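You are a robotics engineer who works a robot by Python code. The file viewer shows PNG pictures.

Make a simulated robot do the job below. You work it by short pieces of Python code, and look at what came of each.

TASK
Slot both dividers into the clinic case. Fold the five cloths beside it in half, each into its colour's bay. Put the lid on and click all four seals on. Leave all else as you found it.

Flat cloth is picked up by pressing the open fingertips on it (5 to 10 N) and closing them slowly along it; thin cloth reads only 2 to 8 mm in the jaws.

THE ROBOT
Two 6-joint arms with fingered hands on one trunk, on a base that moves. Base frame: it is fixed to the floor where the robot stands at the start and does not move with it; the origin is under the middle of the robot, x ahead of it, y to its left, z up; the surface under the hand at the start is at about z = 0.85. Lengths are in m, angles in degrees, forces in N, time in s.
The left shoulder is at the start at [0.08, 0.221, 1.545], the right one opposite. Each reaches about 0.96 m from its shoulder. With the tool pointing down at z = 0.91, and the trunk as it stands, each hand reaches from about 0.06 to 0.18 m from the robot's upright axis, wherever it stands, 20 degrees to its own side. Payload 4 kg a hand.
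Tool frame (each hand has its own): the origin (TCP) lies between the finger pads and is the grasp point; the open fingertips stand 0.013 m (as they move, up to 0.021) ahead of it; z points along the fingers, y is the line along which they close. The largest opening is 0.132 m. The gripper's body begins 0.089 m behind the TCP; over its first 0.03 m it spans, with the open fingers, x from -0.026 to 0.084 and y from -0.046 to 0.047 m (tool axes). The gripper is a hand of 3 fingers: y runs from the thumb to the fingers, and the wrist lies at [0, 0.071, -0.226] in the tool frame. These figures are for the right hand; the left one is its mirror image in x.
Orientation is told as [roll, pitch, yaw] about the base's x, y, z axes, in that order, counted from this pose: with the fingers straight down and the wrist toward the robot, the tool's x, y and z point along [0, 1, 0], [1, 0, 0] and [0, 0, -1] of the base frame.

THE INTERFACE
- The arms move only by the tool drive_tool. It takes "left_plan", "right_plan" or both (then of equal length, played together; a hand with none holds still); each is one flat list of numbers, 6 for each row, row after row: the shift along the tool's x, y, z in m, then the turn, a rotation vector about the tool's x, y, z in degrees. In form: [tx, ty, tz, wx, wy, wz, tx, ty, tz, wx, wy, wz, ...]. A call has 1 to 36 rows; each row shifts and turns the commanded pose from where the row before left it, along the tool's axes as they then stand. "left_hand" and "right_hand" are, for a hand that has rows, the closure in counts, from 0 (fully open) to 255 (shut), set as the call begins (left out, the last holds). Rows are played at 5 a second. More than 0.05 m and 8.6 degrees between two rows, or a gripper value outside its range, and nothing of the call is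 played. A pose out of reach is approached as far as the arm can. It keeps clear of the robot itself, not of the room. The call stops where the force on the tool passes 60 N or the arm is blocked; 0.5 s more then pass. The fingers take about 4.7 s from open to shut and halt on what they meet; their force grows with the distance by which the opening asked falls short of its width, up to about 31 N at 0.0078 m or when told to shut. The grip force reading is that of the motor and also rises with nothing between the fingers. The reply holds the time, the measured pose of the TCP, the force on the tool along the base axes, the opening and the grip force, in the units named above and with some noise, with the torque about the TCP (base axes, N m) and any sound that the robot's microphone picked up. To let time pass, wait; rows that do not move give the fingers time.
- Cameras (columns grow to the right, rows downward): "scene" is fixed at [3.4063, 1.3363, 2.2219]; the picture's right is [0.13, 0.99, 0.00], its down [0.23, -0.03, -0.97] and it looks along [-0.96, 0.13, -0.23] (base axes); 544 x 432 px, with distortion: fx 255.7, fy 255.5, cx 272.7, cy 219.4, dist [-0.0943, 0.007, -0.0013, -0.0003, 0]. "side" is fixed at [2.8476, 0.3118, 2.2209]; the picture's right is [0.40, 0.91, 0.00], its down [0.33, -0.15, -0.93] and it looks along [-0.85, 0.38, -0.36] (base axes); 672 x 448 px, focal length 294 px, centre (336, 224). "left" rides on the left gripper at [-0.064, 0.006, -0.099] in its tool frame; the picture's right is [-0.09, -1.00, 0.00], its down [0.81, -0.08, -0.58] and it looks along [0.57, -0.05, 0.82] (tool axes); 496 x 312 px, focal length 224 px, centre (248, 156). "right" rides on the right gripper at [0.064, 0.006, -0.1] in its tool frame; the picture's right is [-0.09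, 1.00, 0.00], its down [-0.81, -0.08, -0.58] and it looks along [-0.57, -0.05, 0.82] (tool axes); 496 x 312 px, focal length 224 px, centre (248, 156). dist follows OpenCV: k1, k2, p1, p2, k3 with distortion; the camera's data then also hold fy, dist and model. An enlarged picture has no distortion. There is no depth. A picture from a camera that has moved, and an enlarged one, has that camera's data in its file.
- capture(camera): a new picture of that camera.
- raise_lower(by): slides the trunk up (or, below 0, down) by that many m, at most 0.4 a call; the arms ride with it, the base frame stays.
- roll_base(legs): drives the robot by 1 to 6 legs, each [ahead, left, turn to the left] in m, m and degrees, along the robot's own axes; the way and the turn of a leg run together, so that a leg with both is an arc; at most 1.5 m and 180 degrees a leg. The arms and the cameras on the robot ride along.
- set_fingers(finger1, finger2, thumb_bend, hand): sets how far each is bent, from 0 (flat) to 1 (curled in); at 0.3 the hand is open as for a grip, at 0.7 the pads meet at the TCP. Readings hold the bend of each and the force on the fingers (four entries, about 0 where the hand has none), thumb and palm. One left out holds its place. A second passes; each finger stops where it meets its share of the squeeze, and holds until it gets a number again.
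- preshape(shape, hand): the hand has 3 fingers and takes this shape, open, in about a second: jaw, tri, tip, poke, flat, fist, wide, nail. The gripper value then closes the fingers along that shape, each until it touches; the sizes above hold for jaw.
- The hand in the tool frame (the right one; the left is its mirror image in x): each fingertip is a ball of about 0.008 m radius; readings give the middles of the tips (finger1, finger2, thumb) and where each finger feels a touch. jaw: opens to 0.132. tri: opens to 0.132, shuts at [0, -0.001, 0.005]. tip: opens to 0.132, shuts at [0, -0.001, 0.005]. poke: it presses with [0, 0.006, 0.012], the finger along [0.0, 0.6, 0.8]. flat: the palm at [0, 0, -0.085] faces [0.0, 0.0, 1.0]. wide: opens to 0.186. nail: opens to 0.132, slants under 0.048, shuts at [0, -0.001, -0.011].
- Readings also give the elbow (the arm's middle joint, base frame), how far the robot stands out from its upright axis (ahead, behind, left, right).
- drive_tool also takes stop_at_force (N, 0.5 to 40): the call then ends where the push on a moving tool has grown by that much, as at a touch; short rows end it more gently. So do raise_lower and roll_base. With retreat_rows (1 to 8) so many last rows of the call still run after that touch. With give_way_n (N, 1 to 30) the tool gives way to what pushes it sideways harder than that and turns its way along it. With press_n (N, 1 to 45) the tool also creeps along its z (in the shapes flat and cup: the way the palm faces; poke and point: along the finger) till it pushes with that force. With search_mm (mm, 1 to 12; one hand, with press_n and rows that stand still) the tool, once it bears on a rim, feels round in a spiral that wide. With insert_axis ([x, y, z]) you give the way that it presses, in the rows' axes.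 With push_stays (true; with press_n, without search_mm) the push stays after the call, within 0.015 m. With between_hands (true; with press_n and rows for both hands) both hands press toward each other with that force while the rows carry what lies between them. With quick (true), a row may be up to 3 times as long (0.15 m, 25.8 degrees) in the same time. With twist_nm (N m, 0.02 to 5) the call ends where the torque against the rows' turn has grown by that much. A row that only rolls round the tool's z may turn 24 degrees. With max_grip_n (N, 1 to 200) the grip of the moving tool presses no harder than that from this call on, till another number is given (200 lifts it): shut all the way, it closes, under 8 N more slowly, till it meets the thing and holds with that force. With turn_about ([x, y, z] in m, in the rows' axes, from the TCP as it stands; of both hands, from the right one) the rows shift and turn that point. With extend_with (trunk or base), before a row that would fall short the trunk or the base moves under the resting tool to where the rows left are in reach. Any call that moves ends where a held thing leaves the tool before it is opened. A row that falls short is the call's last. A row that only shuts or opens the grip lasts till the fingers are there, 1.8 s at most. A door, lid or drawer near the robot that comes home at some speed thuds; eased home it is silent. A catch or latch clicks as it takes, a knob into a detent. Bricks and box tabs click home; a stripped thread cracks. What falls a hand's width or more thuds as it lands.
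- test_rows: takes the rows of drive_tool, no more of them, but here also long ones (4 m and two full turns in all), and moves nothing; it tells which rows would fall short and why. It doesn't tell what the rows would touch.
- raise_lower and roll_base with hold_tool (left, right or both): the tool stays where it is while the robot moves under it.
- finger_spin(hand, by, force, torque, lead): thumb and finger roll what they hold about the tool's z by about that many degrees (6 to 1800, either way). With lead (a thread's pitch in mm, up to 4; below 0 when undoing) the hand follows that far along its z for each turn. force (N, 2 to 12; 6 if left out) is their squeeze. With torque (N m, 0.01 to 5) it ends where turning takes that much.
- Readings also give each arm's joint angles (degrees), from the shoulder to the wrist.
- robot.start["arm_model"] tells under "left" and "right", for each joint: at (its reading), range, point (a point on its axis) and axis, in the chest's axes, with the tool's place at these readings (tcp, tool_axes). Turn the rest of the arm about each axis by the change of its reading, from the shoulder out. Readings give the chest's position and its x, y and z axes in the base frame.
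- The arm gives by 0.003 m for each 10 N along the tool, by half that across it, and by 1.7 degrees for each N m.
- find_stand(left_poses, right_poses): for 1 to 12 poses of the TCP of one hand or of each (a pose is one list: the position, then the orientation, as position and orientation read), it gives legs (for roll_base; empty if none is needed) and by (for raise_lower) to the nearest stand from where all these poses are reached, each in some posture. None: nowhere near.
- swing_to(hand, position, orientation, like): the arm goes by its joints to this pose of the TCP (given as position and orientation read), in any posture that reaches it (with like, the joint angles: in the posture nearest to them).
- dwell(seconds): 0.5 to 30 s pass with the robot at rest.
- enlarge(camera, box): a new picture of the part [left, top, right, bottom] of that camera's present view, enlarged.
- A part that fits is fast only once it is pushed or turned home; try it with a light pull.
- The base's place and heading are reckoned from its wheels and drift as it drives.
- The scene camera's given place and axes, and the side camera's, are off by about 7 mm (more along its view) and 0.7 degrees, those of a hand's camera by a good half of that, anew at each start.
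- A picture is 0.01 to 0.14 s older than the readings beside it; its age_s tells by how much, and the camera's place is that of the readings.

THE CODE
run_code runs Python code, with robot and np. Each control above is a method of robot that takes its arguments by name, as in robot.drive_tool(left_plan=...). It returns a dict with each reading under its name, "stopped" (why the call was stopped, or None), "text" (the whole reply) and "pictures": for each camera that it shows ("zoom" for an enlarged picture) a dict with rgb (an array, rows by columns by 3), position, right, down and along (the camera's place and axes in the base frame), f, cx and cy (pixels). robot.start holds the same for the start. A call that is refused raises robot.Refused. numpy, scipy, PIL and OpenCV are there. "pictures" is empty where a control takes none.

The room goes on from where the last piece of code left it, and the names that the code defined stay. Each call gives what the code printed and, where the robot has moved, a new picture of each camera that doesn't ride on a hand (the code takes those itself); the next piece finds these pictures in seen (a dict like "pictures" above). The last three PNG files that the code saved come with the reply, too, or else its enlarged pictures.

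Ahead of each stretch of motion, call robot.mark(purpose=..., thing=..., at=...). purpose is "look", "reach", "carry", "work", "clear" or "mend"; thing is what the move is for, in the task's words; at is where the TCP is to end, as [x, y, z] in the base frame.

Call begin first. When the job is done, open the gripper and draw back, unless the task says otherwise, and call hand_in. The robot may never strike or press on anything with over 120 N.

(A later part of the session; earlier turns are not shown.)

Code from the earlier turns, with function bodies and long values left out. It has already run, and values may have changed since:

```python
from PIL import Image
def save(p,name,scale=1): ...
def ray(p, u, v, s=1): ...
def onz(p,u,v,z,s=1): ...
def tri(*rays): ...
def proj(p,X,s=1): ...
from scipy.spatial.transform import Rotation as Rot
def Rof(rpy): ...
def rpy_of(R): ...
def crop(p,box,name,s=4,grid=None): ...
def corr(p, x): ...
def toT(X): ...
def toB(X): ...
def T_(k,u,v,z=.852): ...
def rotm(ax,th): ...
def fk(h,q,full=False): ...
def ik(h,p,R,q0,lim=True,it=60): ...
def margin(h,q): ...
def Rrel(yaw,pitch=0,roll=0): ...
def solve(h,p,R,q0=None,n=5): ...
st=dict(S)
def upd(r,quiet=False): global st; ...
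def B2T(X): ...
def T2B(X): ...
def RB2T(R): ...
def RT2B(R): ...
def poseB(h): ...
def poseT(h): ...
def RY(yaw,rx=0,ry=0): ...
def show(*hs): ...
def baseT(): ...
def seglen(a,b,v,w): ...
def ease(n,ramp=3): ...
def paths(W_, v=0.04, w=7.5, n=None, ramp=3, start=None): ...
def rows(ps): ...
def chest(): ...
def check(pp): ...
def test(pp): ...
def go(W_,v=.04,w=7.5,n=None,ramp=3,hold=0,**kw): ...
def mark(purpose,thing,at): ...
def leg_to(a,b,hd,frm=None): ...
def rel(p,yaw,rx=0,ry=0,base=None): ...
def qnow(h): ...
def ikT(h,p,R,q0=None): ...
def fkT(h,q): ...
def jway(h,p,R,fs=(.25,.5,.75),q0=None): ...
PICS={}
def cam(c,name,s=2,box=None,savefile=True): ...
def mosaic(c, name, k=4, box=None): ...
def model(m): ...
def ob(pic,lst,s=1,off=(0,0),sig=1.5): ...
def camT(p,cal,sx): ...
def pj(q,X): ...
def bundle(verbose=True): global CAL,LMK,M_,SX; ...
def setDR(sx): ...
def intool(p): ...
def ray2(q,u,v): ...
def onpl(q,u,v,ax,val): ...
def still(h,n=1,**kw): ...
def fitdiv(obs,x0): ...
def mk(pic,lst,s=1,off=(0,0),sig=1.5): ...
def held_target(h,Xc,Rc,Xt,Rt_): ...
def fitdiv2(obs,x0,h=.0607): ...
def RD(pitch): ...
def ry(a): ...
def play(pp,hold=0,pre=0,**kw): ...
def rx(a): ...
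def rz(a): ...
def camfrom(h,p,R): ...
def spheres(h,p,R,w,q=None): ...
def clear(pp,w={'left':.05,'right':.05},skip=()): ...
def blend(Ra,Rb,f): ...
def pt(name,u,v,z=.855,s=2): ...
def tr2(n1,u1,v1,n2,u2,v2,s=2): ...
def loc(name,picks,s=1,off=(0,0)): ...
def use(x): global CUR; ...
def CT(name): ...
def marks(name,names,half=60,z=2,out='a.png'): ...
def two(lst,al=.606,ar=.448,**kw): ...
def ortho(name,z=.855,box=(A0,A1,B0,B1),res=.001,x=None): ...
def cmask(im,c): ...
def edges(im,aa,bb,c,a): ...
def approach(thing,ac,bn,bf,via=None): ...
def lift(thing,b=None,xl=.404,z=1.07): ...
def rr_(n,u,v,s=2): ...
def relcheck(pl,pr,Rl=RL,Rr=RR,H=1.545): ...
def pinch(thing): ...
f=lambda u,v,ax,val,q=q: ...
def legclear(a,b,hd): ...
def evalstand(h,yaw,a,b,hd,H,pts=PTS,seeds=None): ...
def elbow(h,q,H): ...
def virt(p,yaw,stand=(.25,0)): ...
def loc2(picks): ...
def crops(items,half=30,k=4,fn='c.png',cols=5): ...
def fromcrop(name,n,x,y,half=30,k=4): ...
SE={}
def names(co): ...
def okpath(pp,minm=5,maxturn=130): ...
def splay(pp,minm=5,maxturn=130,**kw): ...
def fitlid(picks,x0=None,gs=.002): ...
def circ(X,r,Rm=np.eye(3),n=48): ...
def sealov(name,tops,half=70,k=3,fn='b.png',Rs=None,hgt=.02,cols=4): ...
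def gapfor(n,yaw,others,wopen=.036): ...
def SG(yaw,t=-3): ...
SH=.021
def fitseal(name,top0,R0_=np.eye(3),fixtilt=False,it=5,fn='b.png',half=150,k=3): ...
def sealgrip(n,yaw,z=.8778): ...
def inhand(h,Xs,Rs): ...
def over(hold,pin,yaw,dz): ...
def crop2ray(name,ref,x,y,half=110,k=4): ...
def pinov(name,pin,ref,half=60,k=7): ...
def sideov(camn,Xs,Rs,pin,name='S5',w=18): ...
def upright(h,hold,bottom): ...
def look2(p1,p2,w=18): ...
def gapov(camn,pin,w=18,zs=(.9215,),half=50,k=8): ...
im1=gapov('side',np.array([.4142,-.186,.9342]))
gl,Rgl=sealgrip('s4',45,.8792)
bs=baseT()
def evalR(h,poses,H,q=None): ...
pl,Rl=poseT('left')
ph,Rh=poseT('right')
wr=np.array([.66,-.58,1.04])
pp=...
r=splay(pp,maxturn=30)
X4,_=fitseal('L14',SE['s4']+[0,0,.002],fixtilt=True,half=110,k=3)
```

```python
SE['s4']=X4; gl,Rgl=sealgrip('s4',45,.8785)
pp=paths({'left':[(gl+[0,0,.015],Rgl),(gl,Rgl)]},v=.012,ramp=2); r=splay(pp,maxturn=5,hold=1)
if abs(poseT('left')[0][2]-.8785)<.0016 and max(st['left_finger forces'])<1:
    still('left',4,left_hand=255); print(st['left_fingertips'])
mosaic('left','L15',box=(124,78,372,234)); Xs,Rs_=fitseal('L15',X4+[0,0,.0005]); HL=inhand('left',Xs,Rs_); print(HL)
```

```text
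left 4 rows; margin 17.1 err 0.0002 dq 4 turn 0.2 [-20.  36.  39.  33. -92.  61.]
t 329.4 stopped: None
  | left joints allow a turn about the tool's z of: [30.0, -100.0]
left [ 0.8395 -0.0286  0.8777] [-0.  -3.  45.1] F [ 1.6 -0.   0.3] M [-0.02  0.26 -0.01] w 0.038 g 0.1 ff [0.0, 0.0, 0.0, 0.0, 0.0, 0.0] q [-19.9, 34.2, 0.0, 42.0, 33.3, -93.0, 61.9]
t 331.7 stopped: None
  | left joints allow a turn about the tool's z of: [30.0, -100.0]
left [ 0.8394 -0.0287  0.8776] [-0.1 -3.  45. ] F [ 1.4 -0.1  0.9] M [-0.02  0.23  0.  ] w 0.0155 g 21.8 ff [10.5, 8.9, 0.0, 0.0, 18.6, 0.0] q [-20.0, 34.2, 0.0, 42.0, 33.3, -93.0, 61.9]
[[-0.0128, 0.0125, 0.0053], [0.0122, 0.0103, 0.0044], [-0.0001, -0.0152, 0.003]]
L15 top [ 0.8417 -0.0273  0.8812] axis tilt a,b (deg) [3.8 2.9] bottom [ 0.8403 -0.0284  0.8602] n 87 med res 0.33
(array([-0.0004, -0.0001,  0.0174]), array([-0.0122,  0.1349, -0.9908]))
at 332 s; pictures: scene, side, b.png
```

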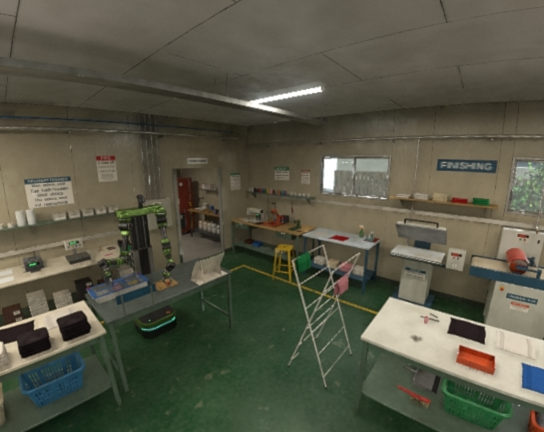

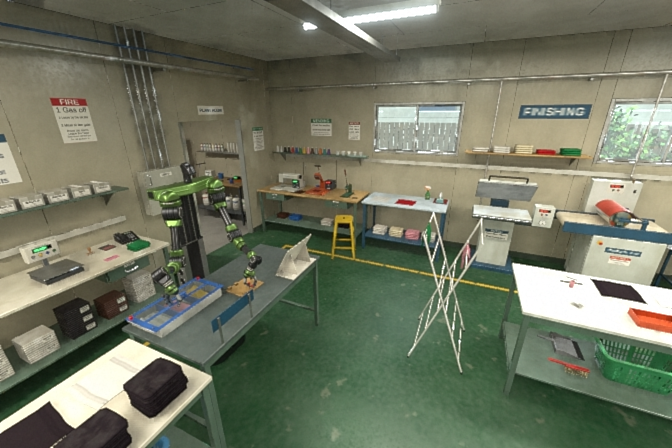

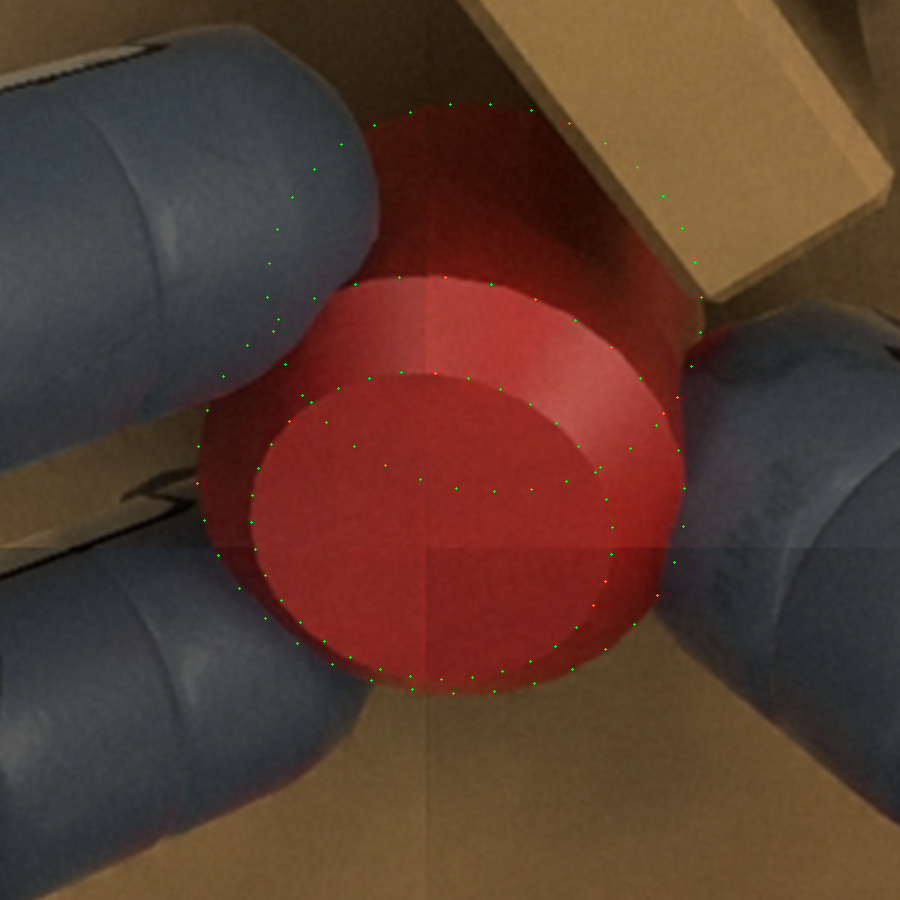

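```python
HLs=(HL[0],np.array([-.012,.105,-.994]))
tl,Rtl=over(HLs,LMK['pinLF']+[.001,.001,0],76,.022); pl,Rl=poseT('left')
pp=paths({'left':[(pl+[0,0,.035],Rl),(pl+[-.05,-.04,.09],SG(58)),(tl+[.03,.025,.012],Rtl),(tl,Rtl)]},v=.03,w=6); clear(pp,{'left':.015,'right':.038},skip=('table',))
mark('carry','seal (third)',tl)
splay(pp,maxturn=40,hold=1)
mosaic('left','L16',box=(124,39,372,195),k=4); p_,R_=poseT('left'); Xs,Rs_=fitseal('L16',p_+R_@(HL[0]+HL[1]*SH),fn='c.png'); HL=inhand('left',Xs,Rs_); print(HL)
PL=LMK['pinLF']+[.001,.0015,0]
Image.fromarray(pinov('L16',PL,PL)).save('a.png')
Image.fromarray(np.hstack([sideov('side',Xs,Rs_,PL),sideov('scene',Xs,Rs_,PL)])).save('b.png')
```

```text
{('left', 'case'): (0.024, 13), ('left', 'rack'): (-0.009, 1)}
left 13 rows; margin 13.5 err 0.0001 dq 10 turn 31.2 [-49.  12.  92.  27. -83. 127.]
t 334.9 stopped: None
  | left joints allow a turn about the tool's z of: [50.0, -40.0]
left [ 0.6347 -0.1855  0.9727] [-0.4 -6.  76.1] F [1.6 0.5 0.7] M [-0.08  0.29 -0.01] w 0.0155 g 21.7 ff [11.8, 9.5, 0.0, 0.0, 19.3, 0.1] q [-49.5, 12.0, 0.0, 92.5, 26.9, -83.3, 127.6]
L16 top [ 0.636  -0.1838  0.976 ] axis tilt a,b (deg) [0.4 1.4] bottom [ 0.6358 -0.1843  0.955 ] n 88 med res 0.26
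(array([-0.0007, -0.0003,  0.0177]), array([-0.0087,  0.1293, -0.9916]))
side px/mm 10.0 right [ 0.91  0.41 -0.01] down [ 0.14 -0.33 -0.93]
scene px/mm 5.6 right [ 0.76  0.65 -0.  ] down [ 0.14 -0.17 -0.98]
at 335 s; pictures: scene, side, c.png, a.png, b.png
```

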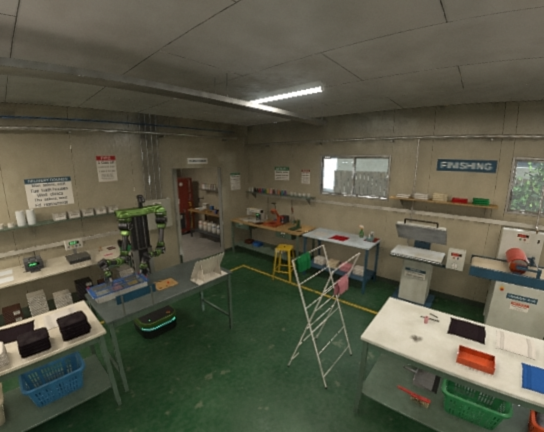

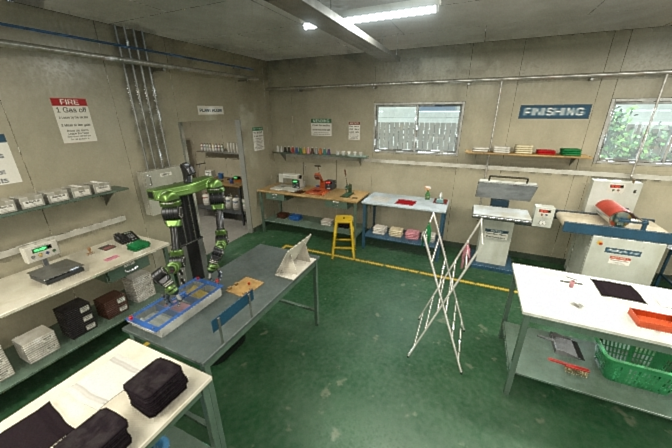

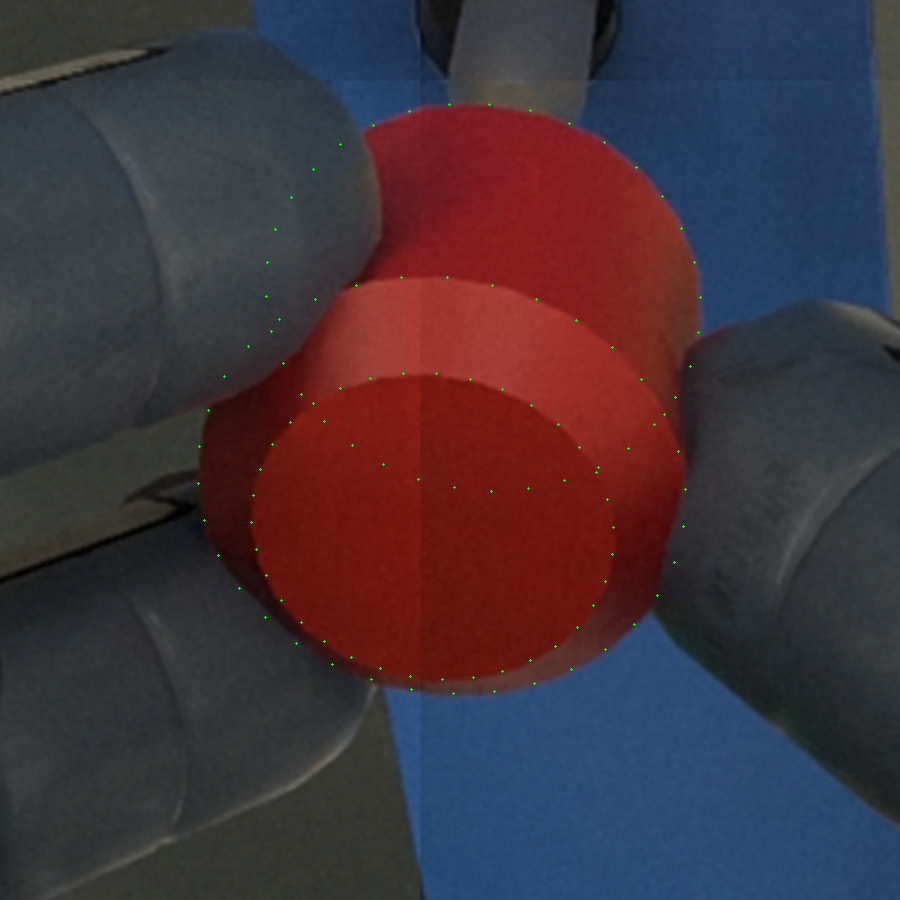

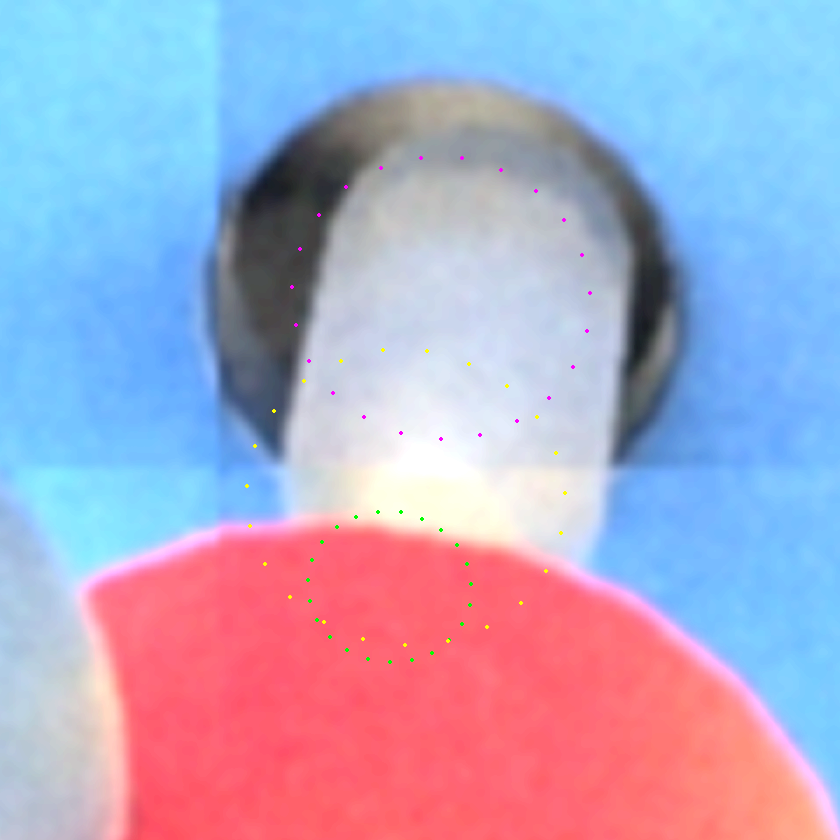

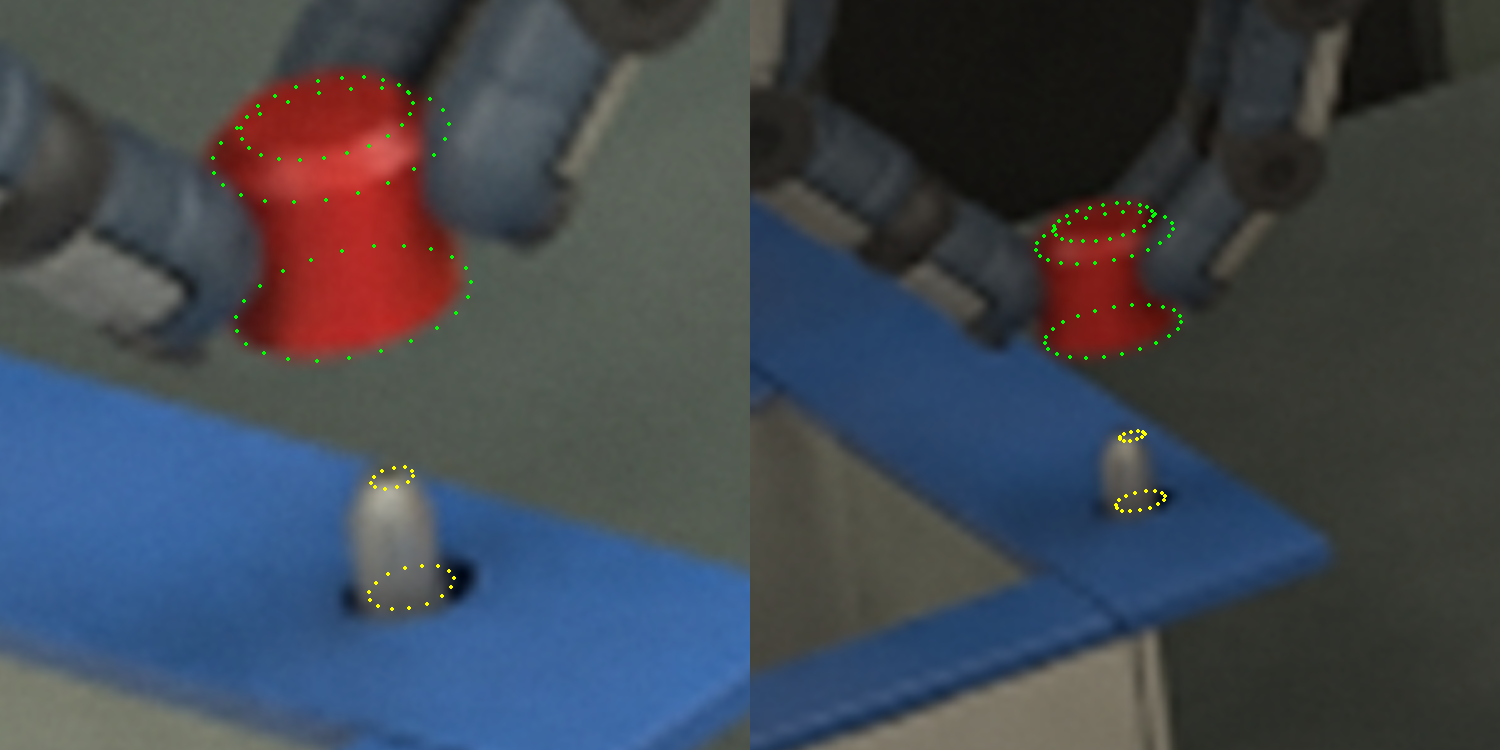

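```python
pl,Rl=poseT('left'); d_=np.array([.0007,-.0003,0])
pp=paths({'left':[(pl+d_-[0,0,.012],Rl),(pl+d_-[0,0,.032],Rl)]},v=.004,ramp=1)
mark('work','seal (push onto the far left pin)',pp['left'][-1][0])
splay(pp,maxturn=5,stop_at_force=6)
z_=(poseT('left')[0]+poseT('left')[1]@HL[0])[2]; print('seal bottom',z_)
if z_<.928:
    r=still('left',8,press_n=33,insert_axis=[float(x) for x in poseT('left')[1].T@[0,0,-1]]); print(st['left_fingertips'])
PLF=np.array([.6355,-.185,.9342])
Image.fromarray(np.hstack([gapov('side',PLF)])).save('a.png')
```

```text
left 9 rows; margin 32.1 err 0.0001 dq 1 turn 0.0 [-49.  12.  87.  28. -79. 125.]
t 337.1 stopped: None
  | left joints allow a turn about the tool's z of: [60.0, -40.0]
left [ 0.6361 -0.1862  0.9419] [-0.5 -6.  76.1] F [1.8 0.4 2.6] M [-0.07  0.24 -0.01] w 0.0155 g 21.7 ff [12.4, 9.6, 0.0, 0.0, 19.4, 0.1] q [-49.4, 11.8, 0.0, 87.7, 27.3, -78.8, 125.1]
seal bottom 0.9242199251823119
t 338.8 stopped: None
  | left joints allow a turn about the tool's z of: [70.0, -40.0]
  | heard: snap
left [ 0.6355 -0.1876  0.9357] [-1.1 -6.1 76.2] F [-2.8  5.4 32. ] M [ 0.18  0.14 -0.02] w 0.0198 g 30.8 ff [24.6, 24.1, 0.0, 0.0, 31.2, 0.0] q [-49.7, 12.0, 0.0, 86.1, 26.9, -77.2, 124.6]
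[[-0.0115, 0.0138, 0.0039], [0.0119, 0.0107, 0.0026], [0.0001, -0.0129, 0.0016]]
at 339 s; pictures: scene, side, a.png
```

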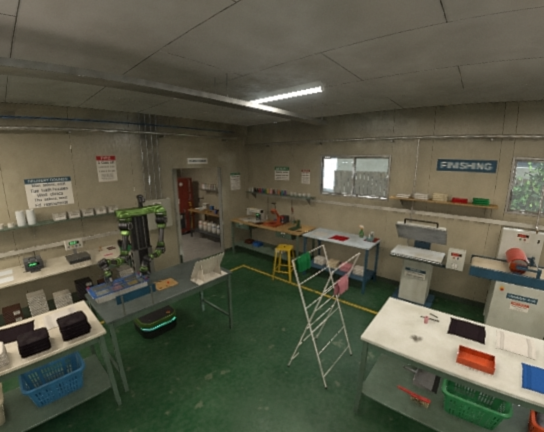

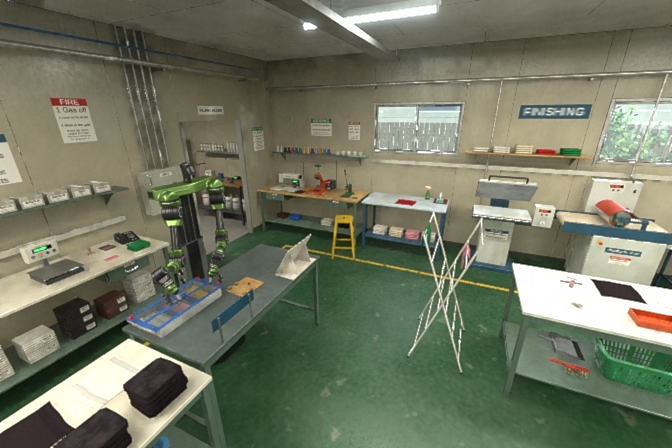

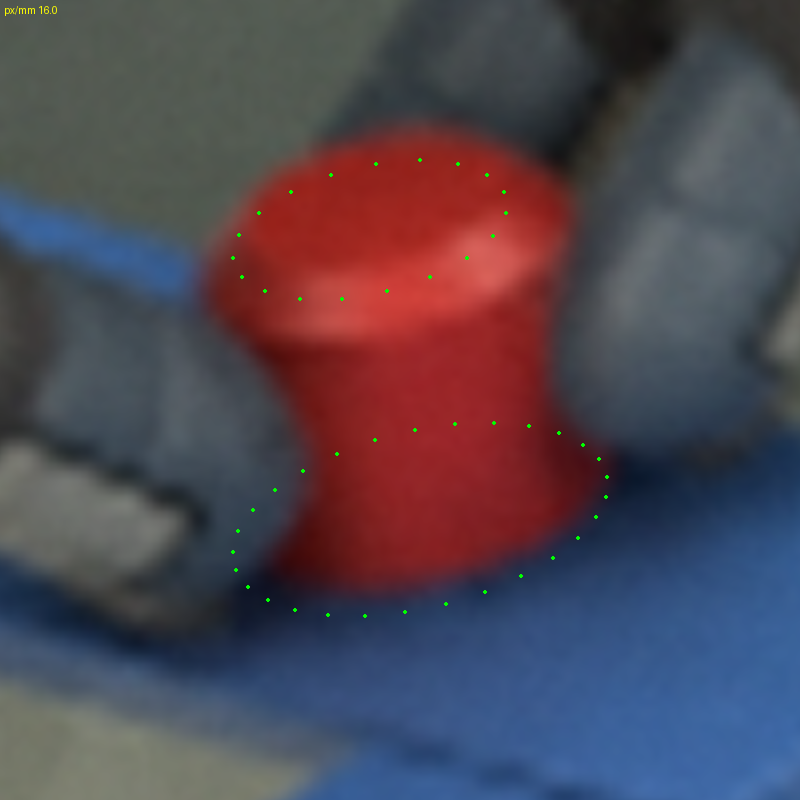

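```python
pl,Rl=poseT('left'); mark('work','seal (check with a light pull)',pl+[0,0,.003])
splay(paths({'left':[(pl+[0,-.001,.0195],Rl)]},n=5,ramp=1),maxturn=5,hold=2); print(st['left_mean force'])
im1=gapov('side',PLF)
if st['left_force'][2]<-2.5:
    mark('clear','seal (far left)',[.66,.2,.98]); still('left',2,left_hand=184)
Image.fromarray(np.hstack([im1,gapov('side',PLF)])).save('a.png')
```

```text
left 5 rows; margin 35.0 err 0.0000 dq 1 turn 0.0 [-49.  13.  88.  27. -80. 126.]
t 340.3 stopped: None
  | left joints allow a turn about the tool's z of: [60.0, -40.0]
left [ 0.6357 -0.1868  0.9394] [-0.6 -6.2 76.1] F [ 0.   0.6 -4.8] M [-0.09  0.22  0.  ] w 0.0177 g 31.1 ff [18.0, 17.8, 0.0, 0.0, 26.5, 0.1] q [-49.6, 11.7, 0.0, 87.4, 27.0, -78.4, 125.2]
[-0.48, 0.21, -3.27]
t 342.1 stopped: None
  | left joints allow a turn about the tool's z of: [70.0, -40.0]
left [ 0.6354 -0.1862  0.9399] [-0.7 -6.  76.1] F [1.1 0.5 1. ] M [-0.08  0.19 -0.01] w 0.038 g 0.1 ff [0.0, 0.1, 0.1, 0.0, 0.0, 0.0] q [-49.6, 11.6, 0.0, 87.6, 27.1, -78.4, 125.0]
at 342 s; pictures: scene, side, a.png
```

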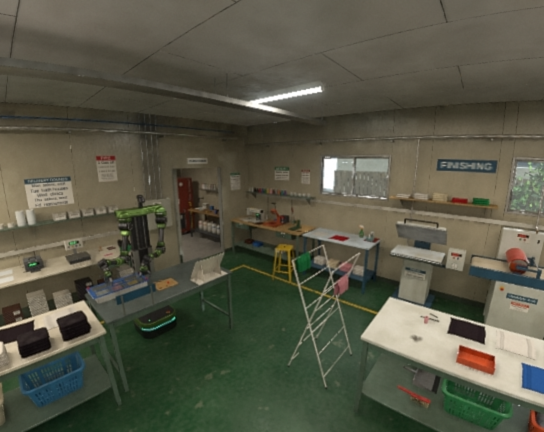

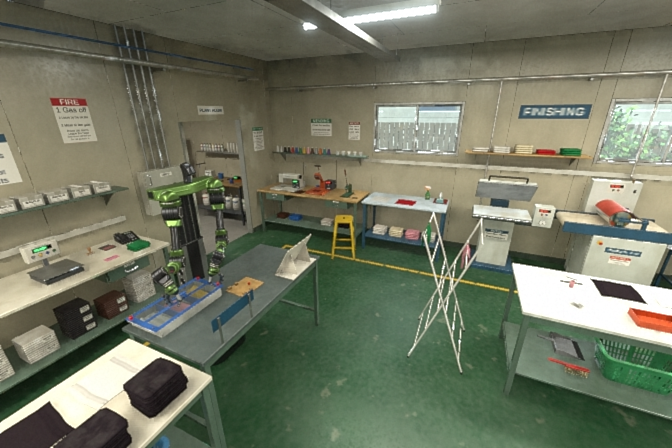

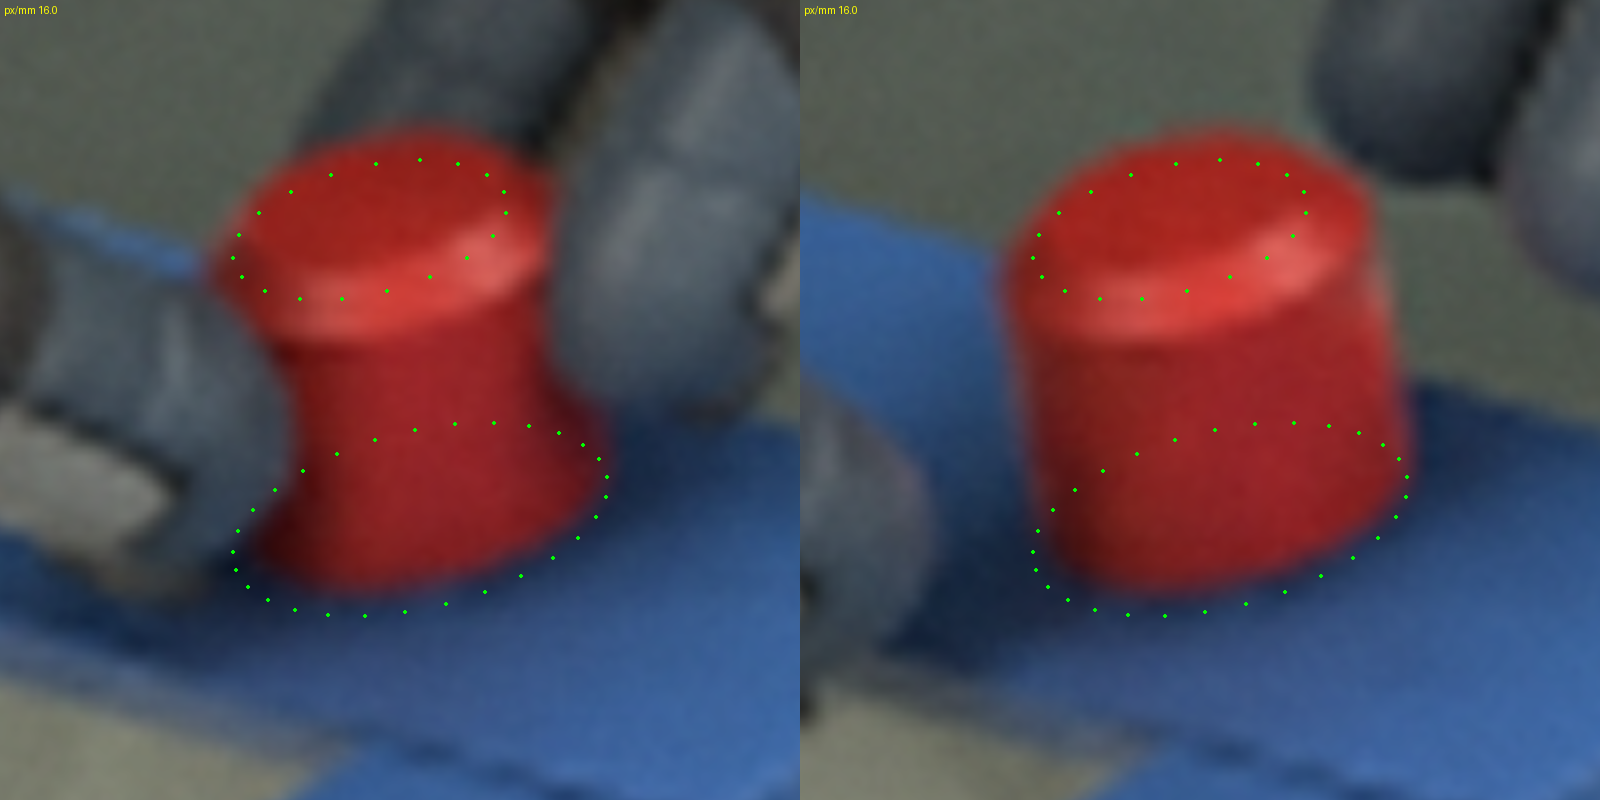

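```python
SE['s2']=np.array([.7883,-.0008,.881]); gr,Rgr=sealgrip('s2',-116,.8800); pl,Rl=poseT('left'); ph,Rh=poseT('right'); wl=np.array([.62,.24,.99]); Rw=ry(-12)@SG(100,0)
pp=paths({'left':[(pl+[0,0,.04],Rl),(np.array([.63,.03,1.0]),ry(-5)@SG(90)),(wl+[0,-.02,0],Rw),(wl,Rw),(wl,Rw)],
          'right':[(ph+[.003,.015,0],Rh),(np.array([.70,-.33,1.005]),SG(-143)),(gr+[-.02,-.05,.085],Rgr),(gr+[0,0,.035],Rgr),(gr,Rgr)]},v=.038,w=6.5); clear(pp,{'left':.038,'right':.038},skip=('table',)); okpath(pp)
r=robot.test_rows(left_plan=rows(pp['left']),right_plan=rows(pp['right'])); print(r['text'][:200])
if r['text'].startswith('every'):
    mark('reach','seal (fourth)',gr); splay(pp,maxturn=60,hold=1)
    mosaic('right','R14',box=(124,78,372,234)); save(PICS['R14'],'a.png',1); X2,_=fitseal('R14',SE['s2']+[0,0,.001],fixtilt=True,fn=None); print(inhand('right',X2,np.eye(3)))
```

```text
{('left', 'case'): (-0.0, 1), ('right', 'case'): (0.052, 12), ('right', 'rack'): (-0.009, 21)}
left 21 rows; margin 12.3 err 0.0002 dq 6 turn 27.0 [  25.  -21.  127.   45. -103.   82.]
right 21 rows; margin 19.8 err 0.0002 dq 8 turn 51.0 [-24.  12.  76.  27. -61. 132.]
left hand would fall short: row 16, 17, 18, 19 (row 16: the arm would meet the robot's body; short by 0.003 m and 0.0 degrees; another posture of the arm reaches the last pose; with extend_with the ro
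at 342 s; pictures: scene, side
```

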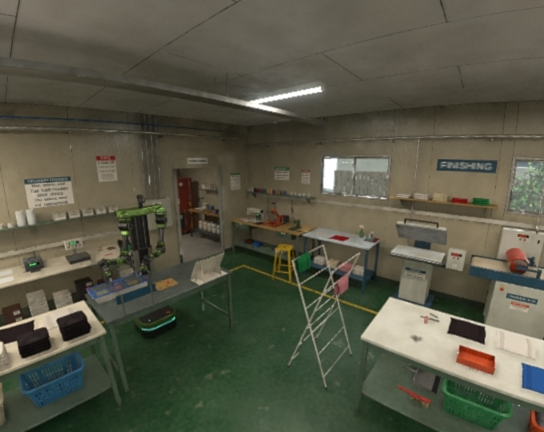

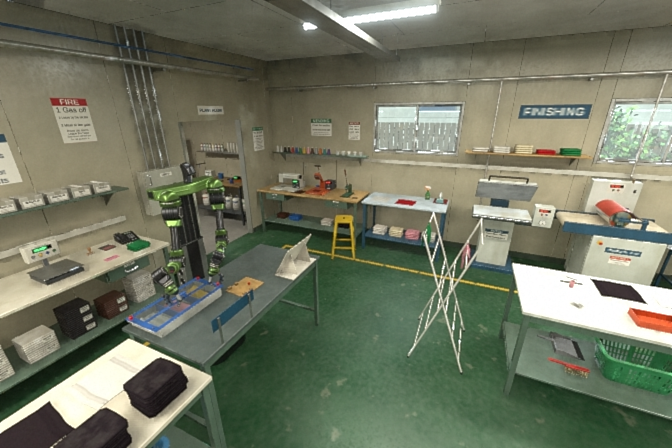

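```python
wl=np.array([.70,.24,.99]); Rw=ry(-8)@SG(100,0)
pp=paths({'left':[(pl+[0,0,.04],Rl),(np.array([.66,.03,1.0]),ry(-4)@SG(90)),(wl+[0,-.02,0],Rw),(wl,Rw),(wl,Rw)],
          'right':[(ph+[.003,.015,0],Rh),(np.array([.70,-.33,1.005]),SG(-143)),(gr+[-.02,-.05,.085],Rgr),(gr+[0,0,.035],Rgr),(gr,Rgr)]},v=.038,w=6.5); clear(pp,{'left':.038,'right':.038},skip=('table',)); okpath(pp)
r=robot.test_rows(left_plan=rows(pp['left']),right_plan=rows(pp['right'])); print(r['text'][:200])
if r['text'].startswith('every'):
    mark('reach','seal (fourth)',gr); splay(pp,maxturn=60,hold=1)
    mosaic('right','R14',box=(124,78,372,234)); save(PICS['R14'],'a.png',1); X2,_=fitseal('R14',SE['s2']+[0,0,.001],fixtilt=True,fn=None); print(inhand('right',X2,np.eye(3)))
```

```text
{('left', 'case'): (-0.0, 1), ('right', 'case'): (0.052, 12), ('right', 'rack'): (-0.009, 21)}
left 21 rows; margin 12.0 err 0.0002 dq 6 turn 25.7 [  18.   -7.  116.   43. -103.   91.]
right 21 rows; margin 19.8 err 0.0002 dq 8 turn 51.0 [-24.  12.  76.  27. -61. 132.]
every row is in reach
left fingertips at the last pose, as now bent (base frame): [[0.349, 0.658, 0.989], [0.334, 0.64, 0.986], [0.385, 0.617, 0.99]]
right fingertips at the last pose, as now bent (ba
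left 21 rows; margin 12.0 err 0.0002 dq 6 turn 25.7 [  18.   -7.  116.   43. -103.   91.]
right 21 rows; margin 19.8 err 0.0002 dq 8 turn 51.0 [-24.  12.  76.  27. -61. 132.]
t 347.6 stopped: None
  | left joints allow a turn about the tool's z of: [20.0, -80.0]
  | right joints allow a turn about the tool's z of: [30.0, -320.0]
left [0.7003 0.2393 0.993 ] [-7.7  1.3 99.8] F [1.4 1.6 1.5] M [-0.24  0.27 -0.11] w 0.0382 g 0.1 ff [0.0, 0.0, 0.0, 0.0, 0.1, 0.0] q [17.9, -7.7, 0.0, 117.0, 43.4, -103.5, 92.2]
right [0.7882 0.0019 0.88  ] [   0.4   -3.  -116. ] F [1.  0.3 0.4] M [-0.04  0.17  0.02] w 0.038 g 0.0 ff [0.1, 0.1, 0.0, 0.0, 0.1, 0.0] q [-23.9, 11.1, 0.0, 77.8, 26.1, -61.4, 132.4]
R14 top [ 0.7885 -0.0013  0.8822] axis tilt a,b (deg) [-0. -0.] bottom [ 0.7885 -0.0013  0.8612] n 112 med res 0.38
(array([0.0015, 0.0017, 0.0189]), array([ 0.007 ,  0.0523, -0.9986]))
at 348 s; pictures: scene, side, a.png
```

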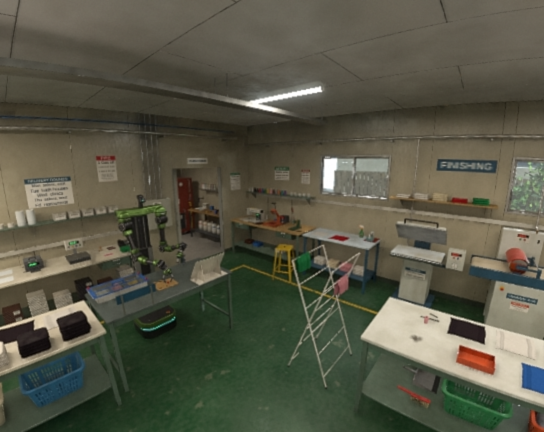

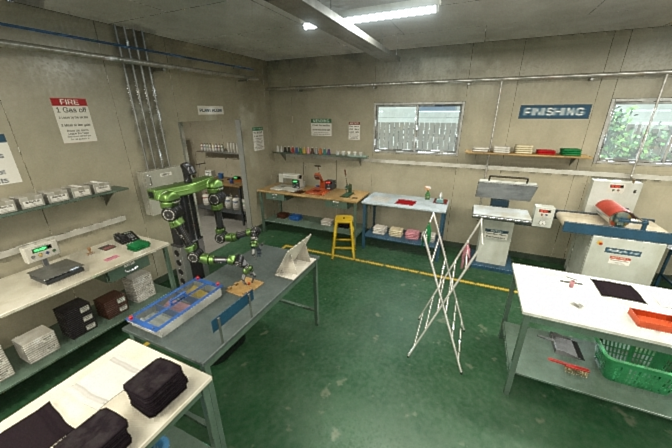

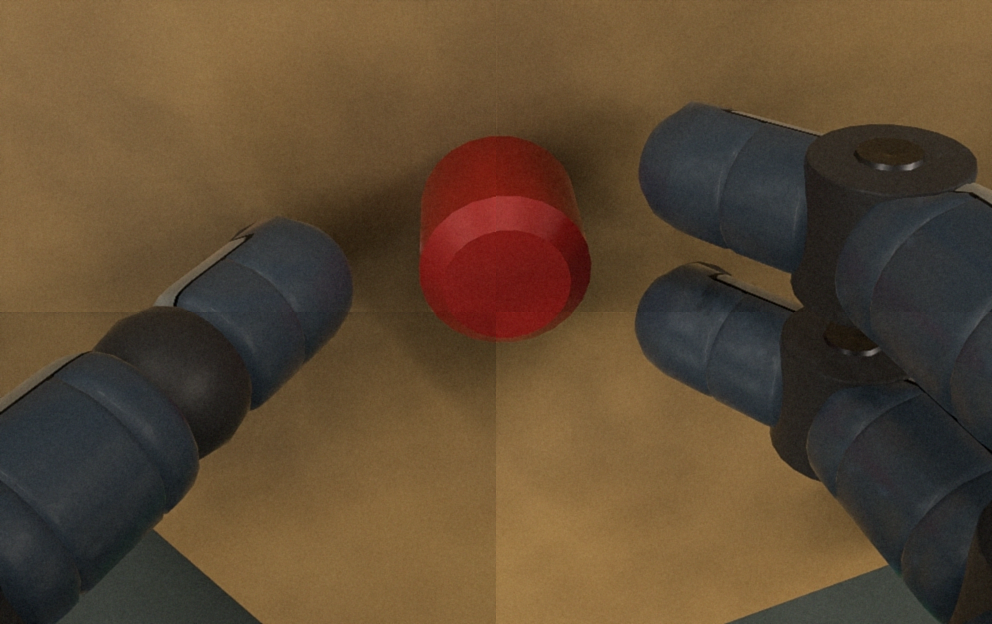

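```python
still('right',4,right_hand=255); print(st['right_fingertips'])
mosaic('right','R15',box=(124,78,372,234)); Xs2,Rs2=fitseal('R15',X2+[-.001,0,0]); HR=inhand('right',Xs2,Rs2); print(HR)
```

```text
t 349.7 stopped: None
  | right joints allow a turn about the tool's z of: [30.0, -320.0]
right [0.7882 0.0019 0.8801] [   0.4   -3.  -116. ] F [1.  0.3 0.4] M [-0.05  0.17  0.01] w 0.0158 g 31.2 ff [16.2, 14.8, 0.0, 0.0, 28.8, 0.0] q [-23.9, 11.1, 0.0, 77.8, 26.1, -61.4, 132.4]
[[0.0128, 0.0169, 0.0049], [-0.0118, 0.0155, 0.0041], [0.0003, -0.0107, 0.0016]]
R15 top [ 0.7863 -0.003   0.8814] axis tilt a,b (deg) [-1.1  0.7] bottom [ 0.7867 -0.0032  0.8604] n 68 med res 1.46
(array([0.0008, 0.0042, 0.02  ]), array([-0.0152,  0.0501, -0.9986]))
at 350 s; pictures: scene, side, b.png
```

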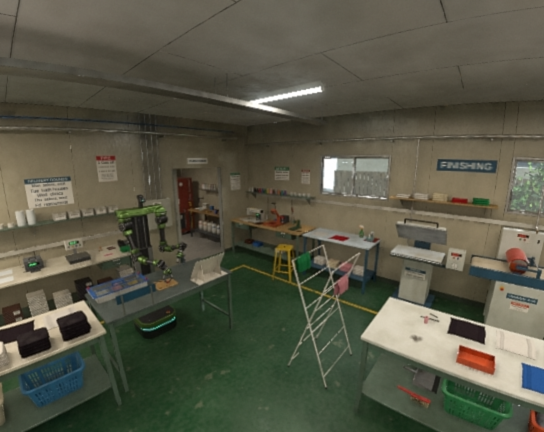

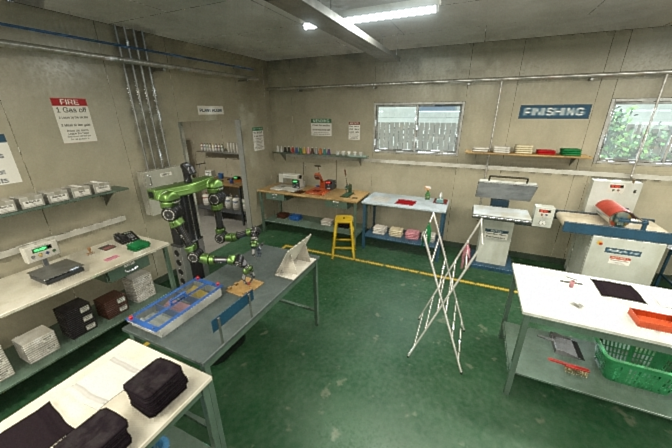

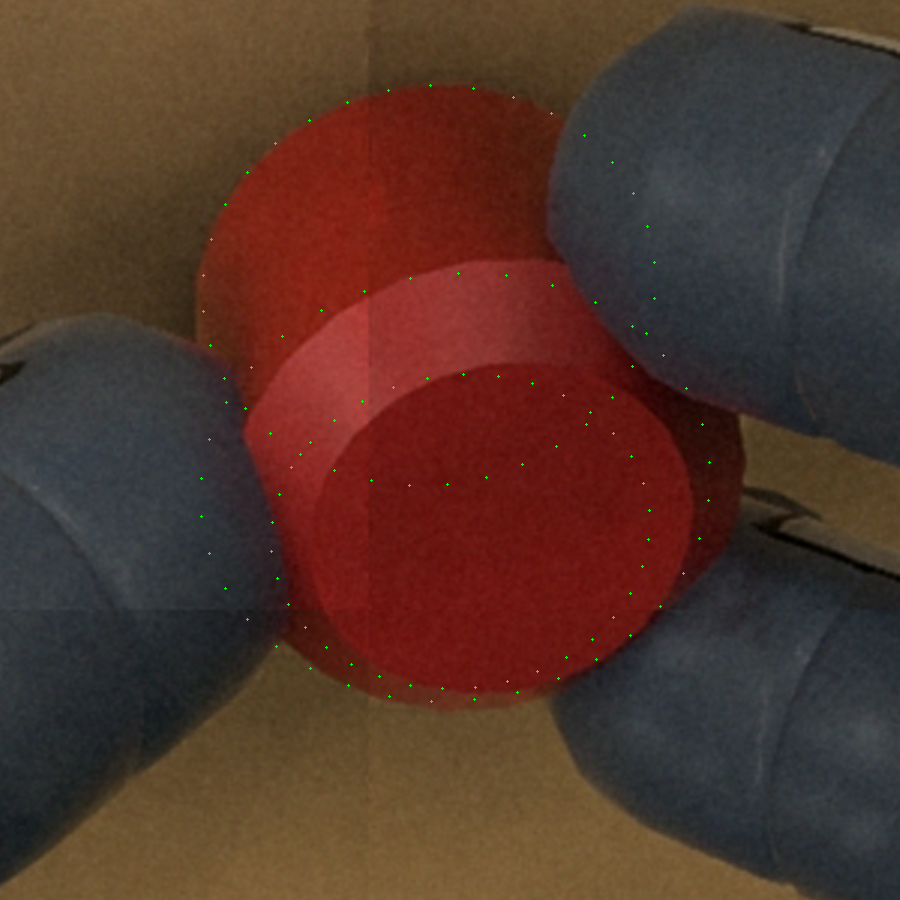

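```python
p_,R_=poseT('right'); Rg_=R_@rx(180)@rx(-7)
Rg_=Rot.from_rotvec(np.cross([0,0,1],R_@[0,.12,-.99])).as_matrix()
Xs2,Rs2=fitseal('R15',p_+R_@[.001,.0075,-.001],Rg_,it=6); HR=inhand('right',Xs2,Rs2); print(HR, st['right_touch'])
for tp in st['right_fingertips']: print('tip centre above the seal bottom %.4f'%((np.array(tp)-HR[0])@HR[1]))
```

```text
R15 top [ 0.7867 -0.005   0.8832] axis tilt a,b (deg) [-2.1 -4.7] bottom [ 0.7875 -0.0033  0.8623] n 93 med res 0.35
(array([0.0015, 0.004 , 0.018 ]), array([ 0.0105,  0.1423, -0.9898])) [[0.0079, 0.0132, 0.0037], [-0.0085, 0.0113, 0.004], [0.0014, -0.0062, 0.0026]]
tip centre above the seal bottom 0.0149
tip centre above the seal bottom 0.0153
tip centre above the seal bottom 0.0141
at 350 s; pictures: b.png
```

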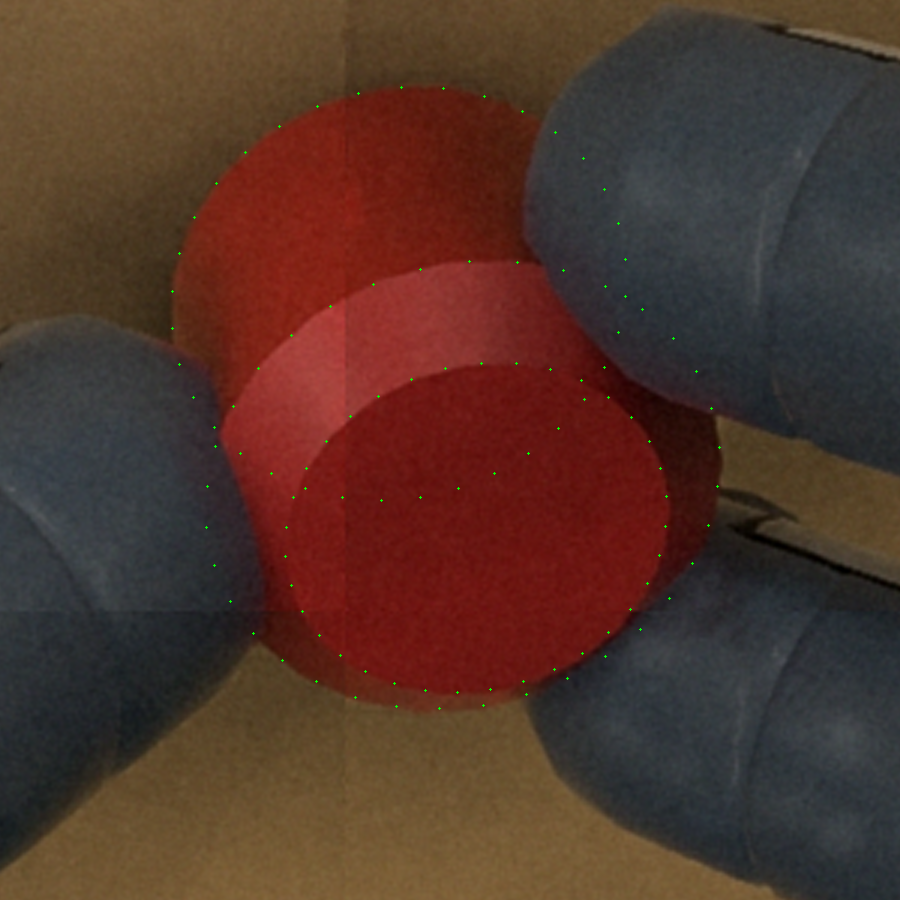

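```python
HRs=(HR[0],np.array([.008,.12,-.993])); PRF=LMK['pinRF']+[-.001,.0005,0]
tr,Rtr=over(HRs,PRF,-176,.022); ph,Rh=poseT('right')
pp=paths({'right':[(ph+[0,0,.045],Rh),(np.array([.765,-.13,.99]),SG(-126,-4)),(np.array([.70,-.45,1.005]),SG(-155,-6)),(tr+[.008,.04,.016],Rtr),(tr,Rtr)]},v=.04,w=6.5); clear(pp,{'left':.038,'right':.015},skip=('table',))
mark('carry','seal (fourth)',tr)
splay(pp,maxturn=70,hold=1)
mosaic('right','R16',box=(124,39,372,195),k=4); p_,R_=poseT('right'); Xs2,Rs2=fitseal('R16',p_+R_@(HR[0]+HR[1]*SH),fn='c.png',it=6); HR=inhand('right',Xs2,Rs2); print(HR)
Image.fromarray(pinov('R16',PRF,PRF)).save('a.png')
Image.fromarray(np.hstack([sideov('side',Xs2,Rs2,PRF),sideov('scene',Xs2,Rs2,PRF)])).save('b.png'); print(PRF)
```

```text
{('right', 'case'): (0.024, 24), ('right', 'rack'): (-0.005, 1)}
right 24 rows; margin 20.9 err 0.0001 dq 7 turn 60.1 [ 63.  30.  65.  30. -82. 112.]
t 355.2 stopped: None
  | right joints allow a turn about the tool's z of: [50.0, -70.0]
right [ 0.6433 -0.7362  0.9726] [   0.3   -7.1 -176. ] F [ 1.1  0.5 -0.1] M [-0.08  0.2   0.01] w 0.0152 g 31.2 ff [16.1, 14.1, 0.0, 0.0, 27.8, 0.0] q [63.1, 30.2, 0.0, 65.5, 30.4, -82.6, 112.0]
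R16 top [ 0.6387 -0.7383  0.9766] axis tilt a,b (deg) [3.7 0.6] bottom [ 0.6374 -0.7385  0.9557] n 84 med res 0.22
(array([0.0018, 0.004 , 0.0176]), array([-0.0009,  0.0584, -0.9983]))
side px/mm 12.5 right [ 0.91  0.41 -0.01] down [ 0.14 -0.33 -0.93]
scene px/mm 6.3 right [ 0.76  0.65 -0.  ] down [ 0.14 -0.17 -0.98]
[ 0.6362 -0.7354  0.9342]
at 355 s; pictures: scene, side, c.png, a.png, b.png
```

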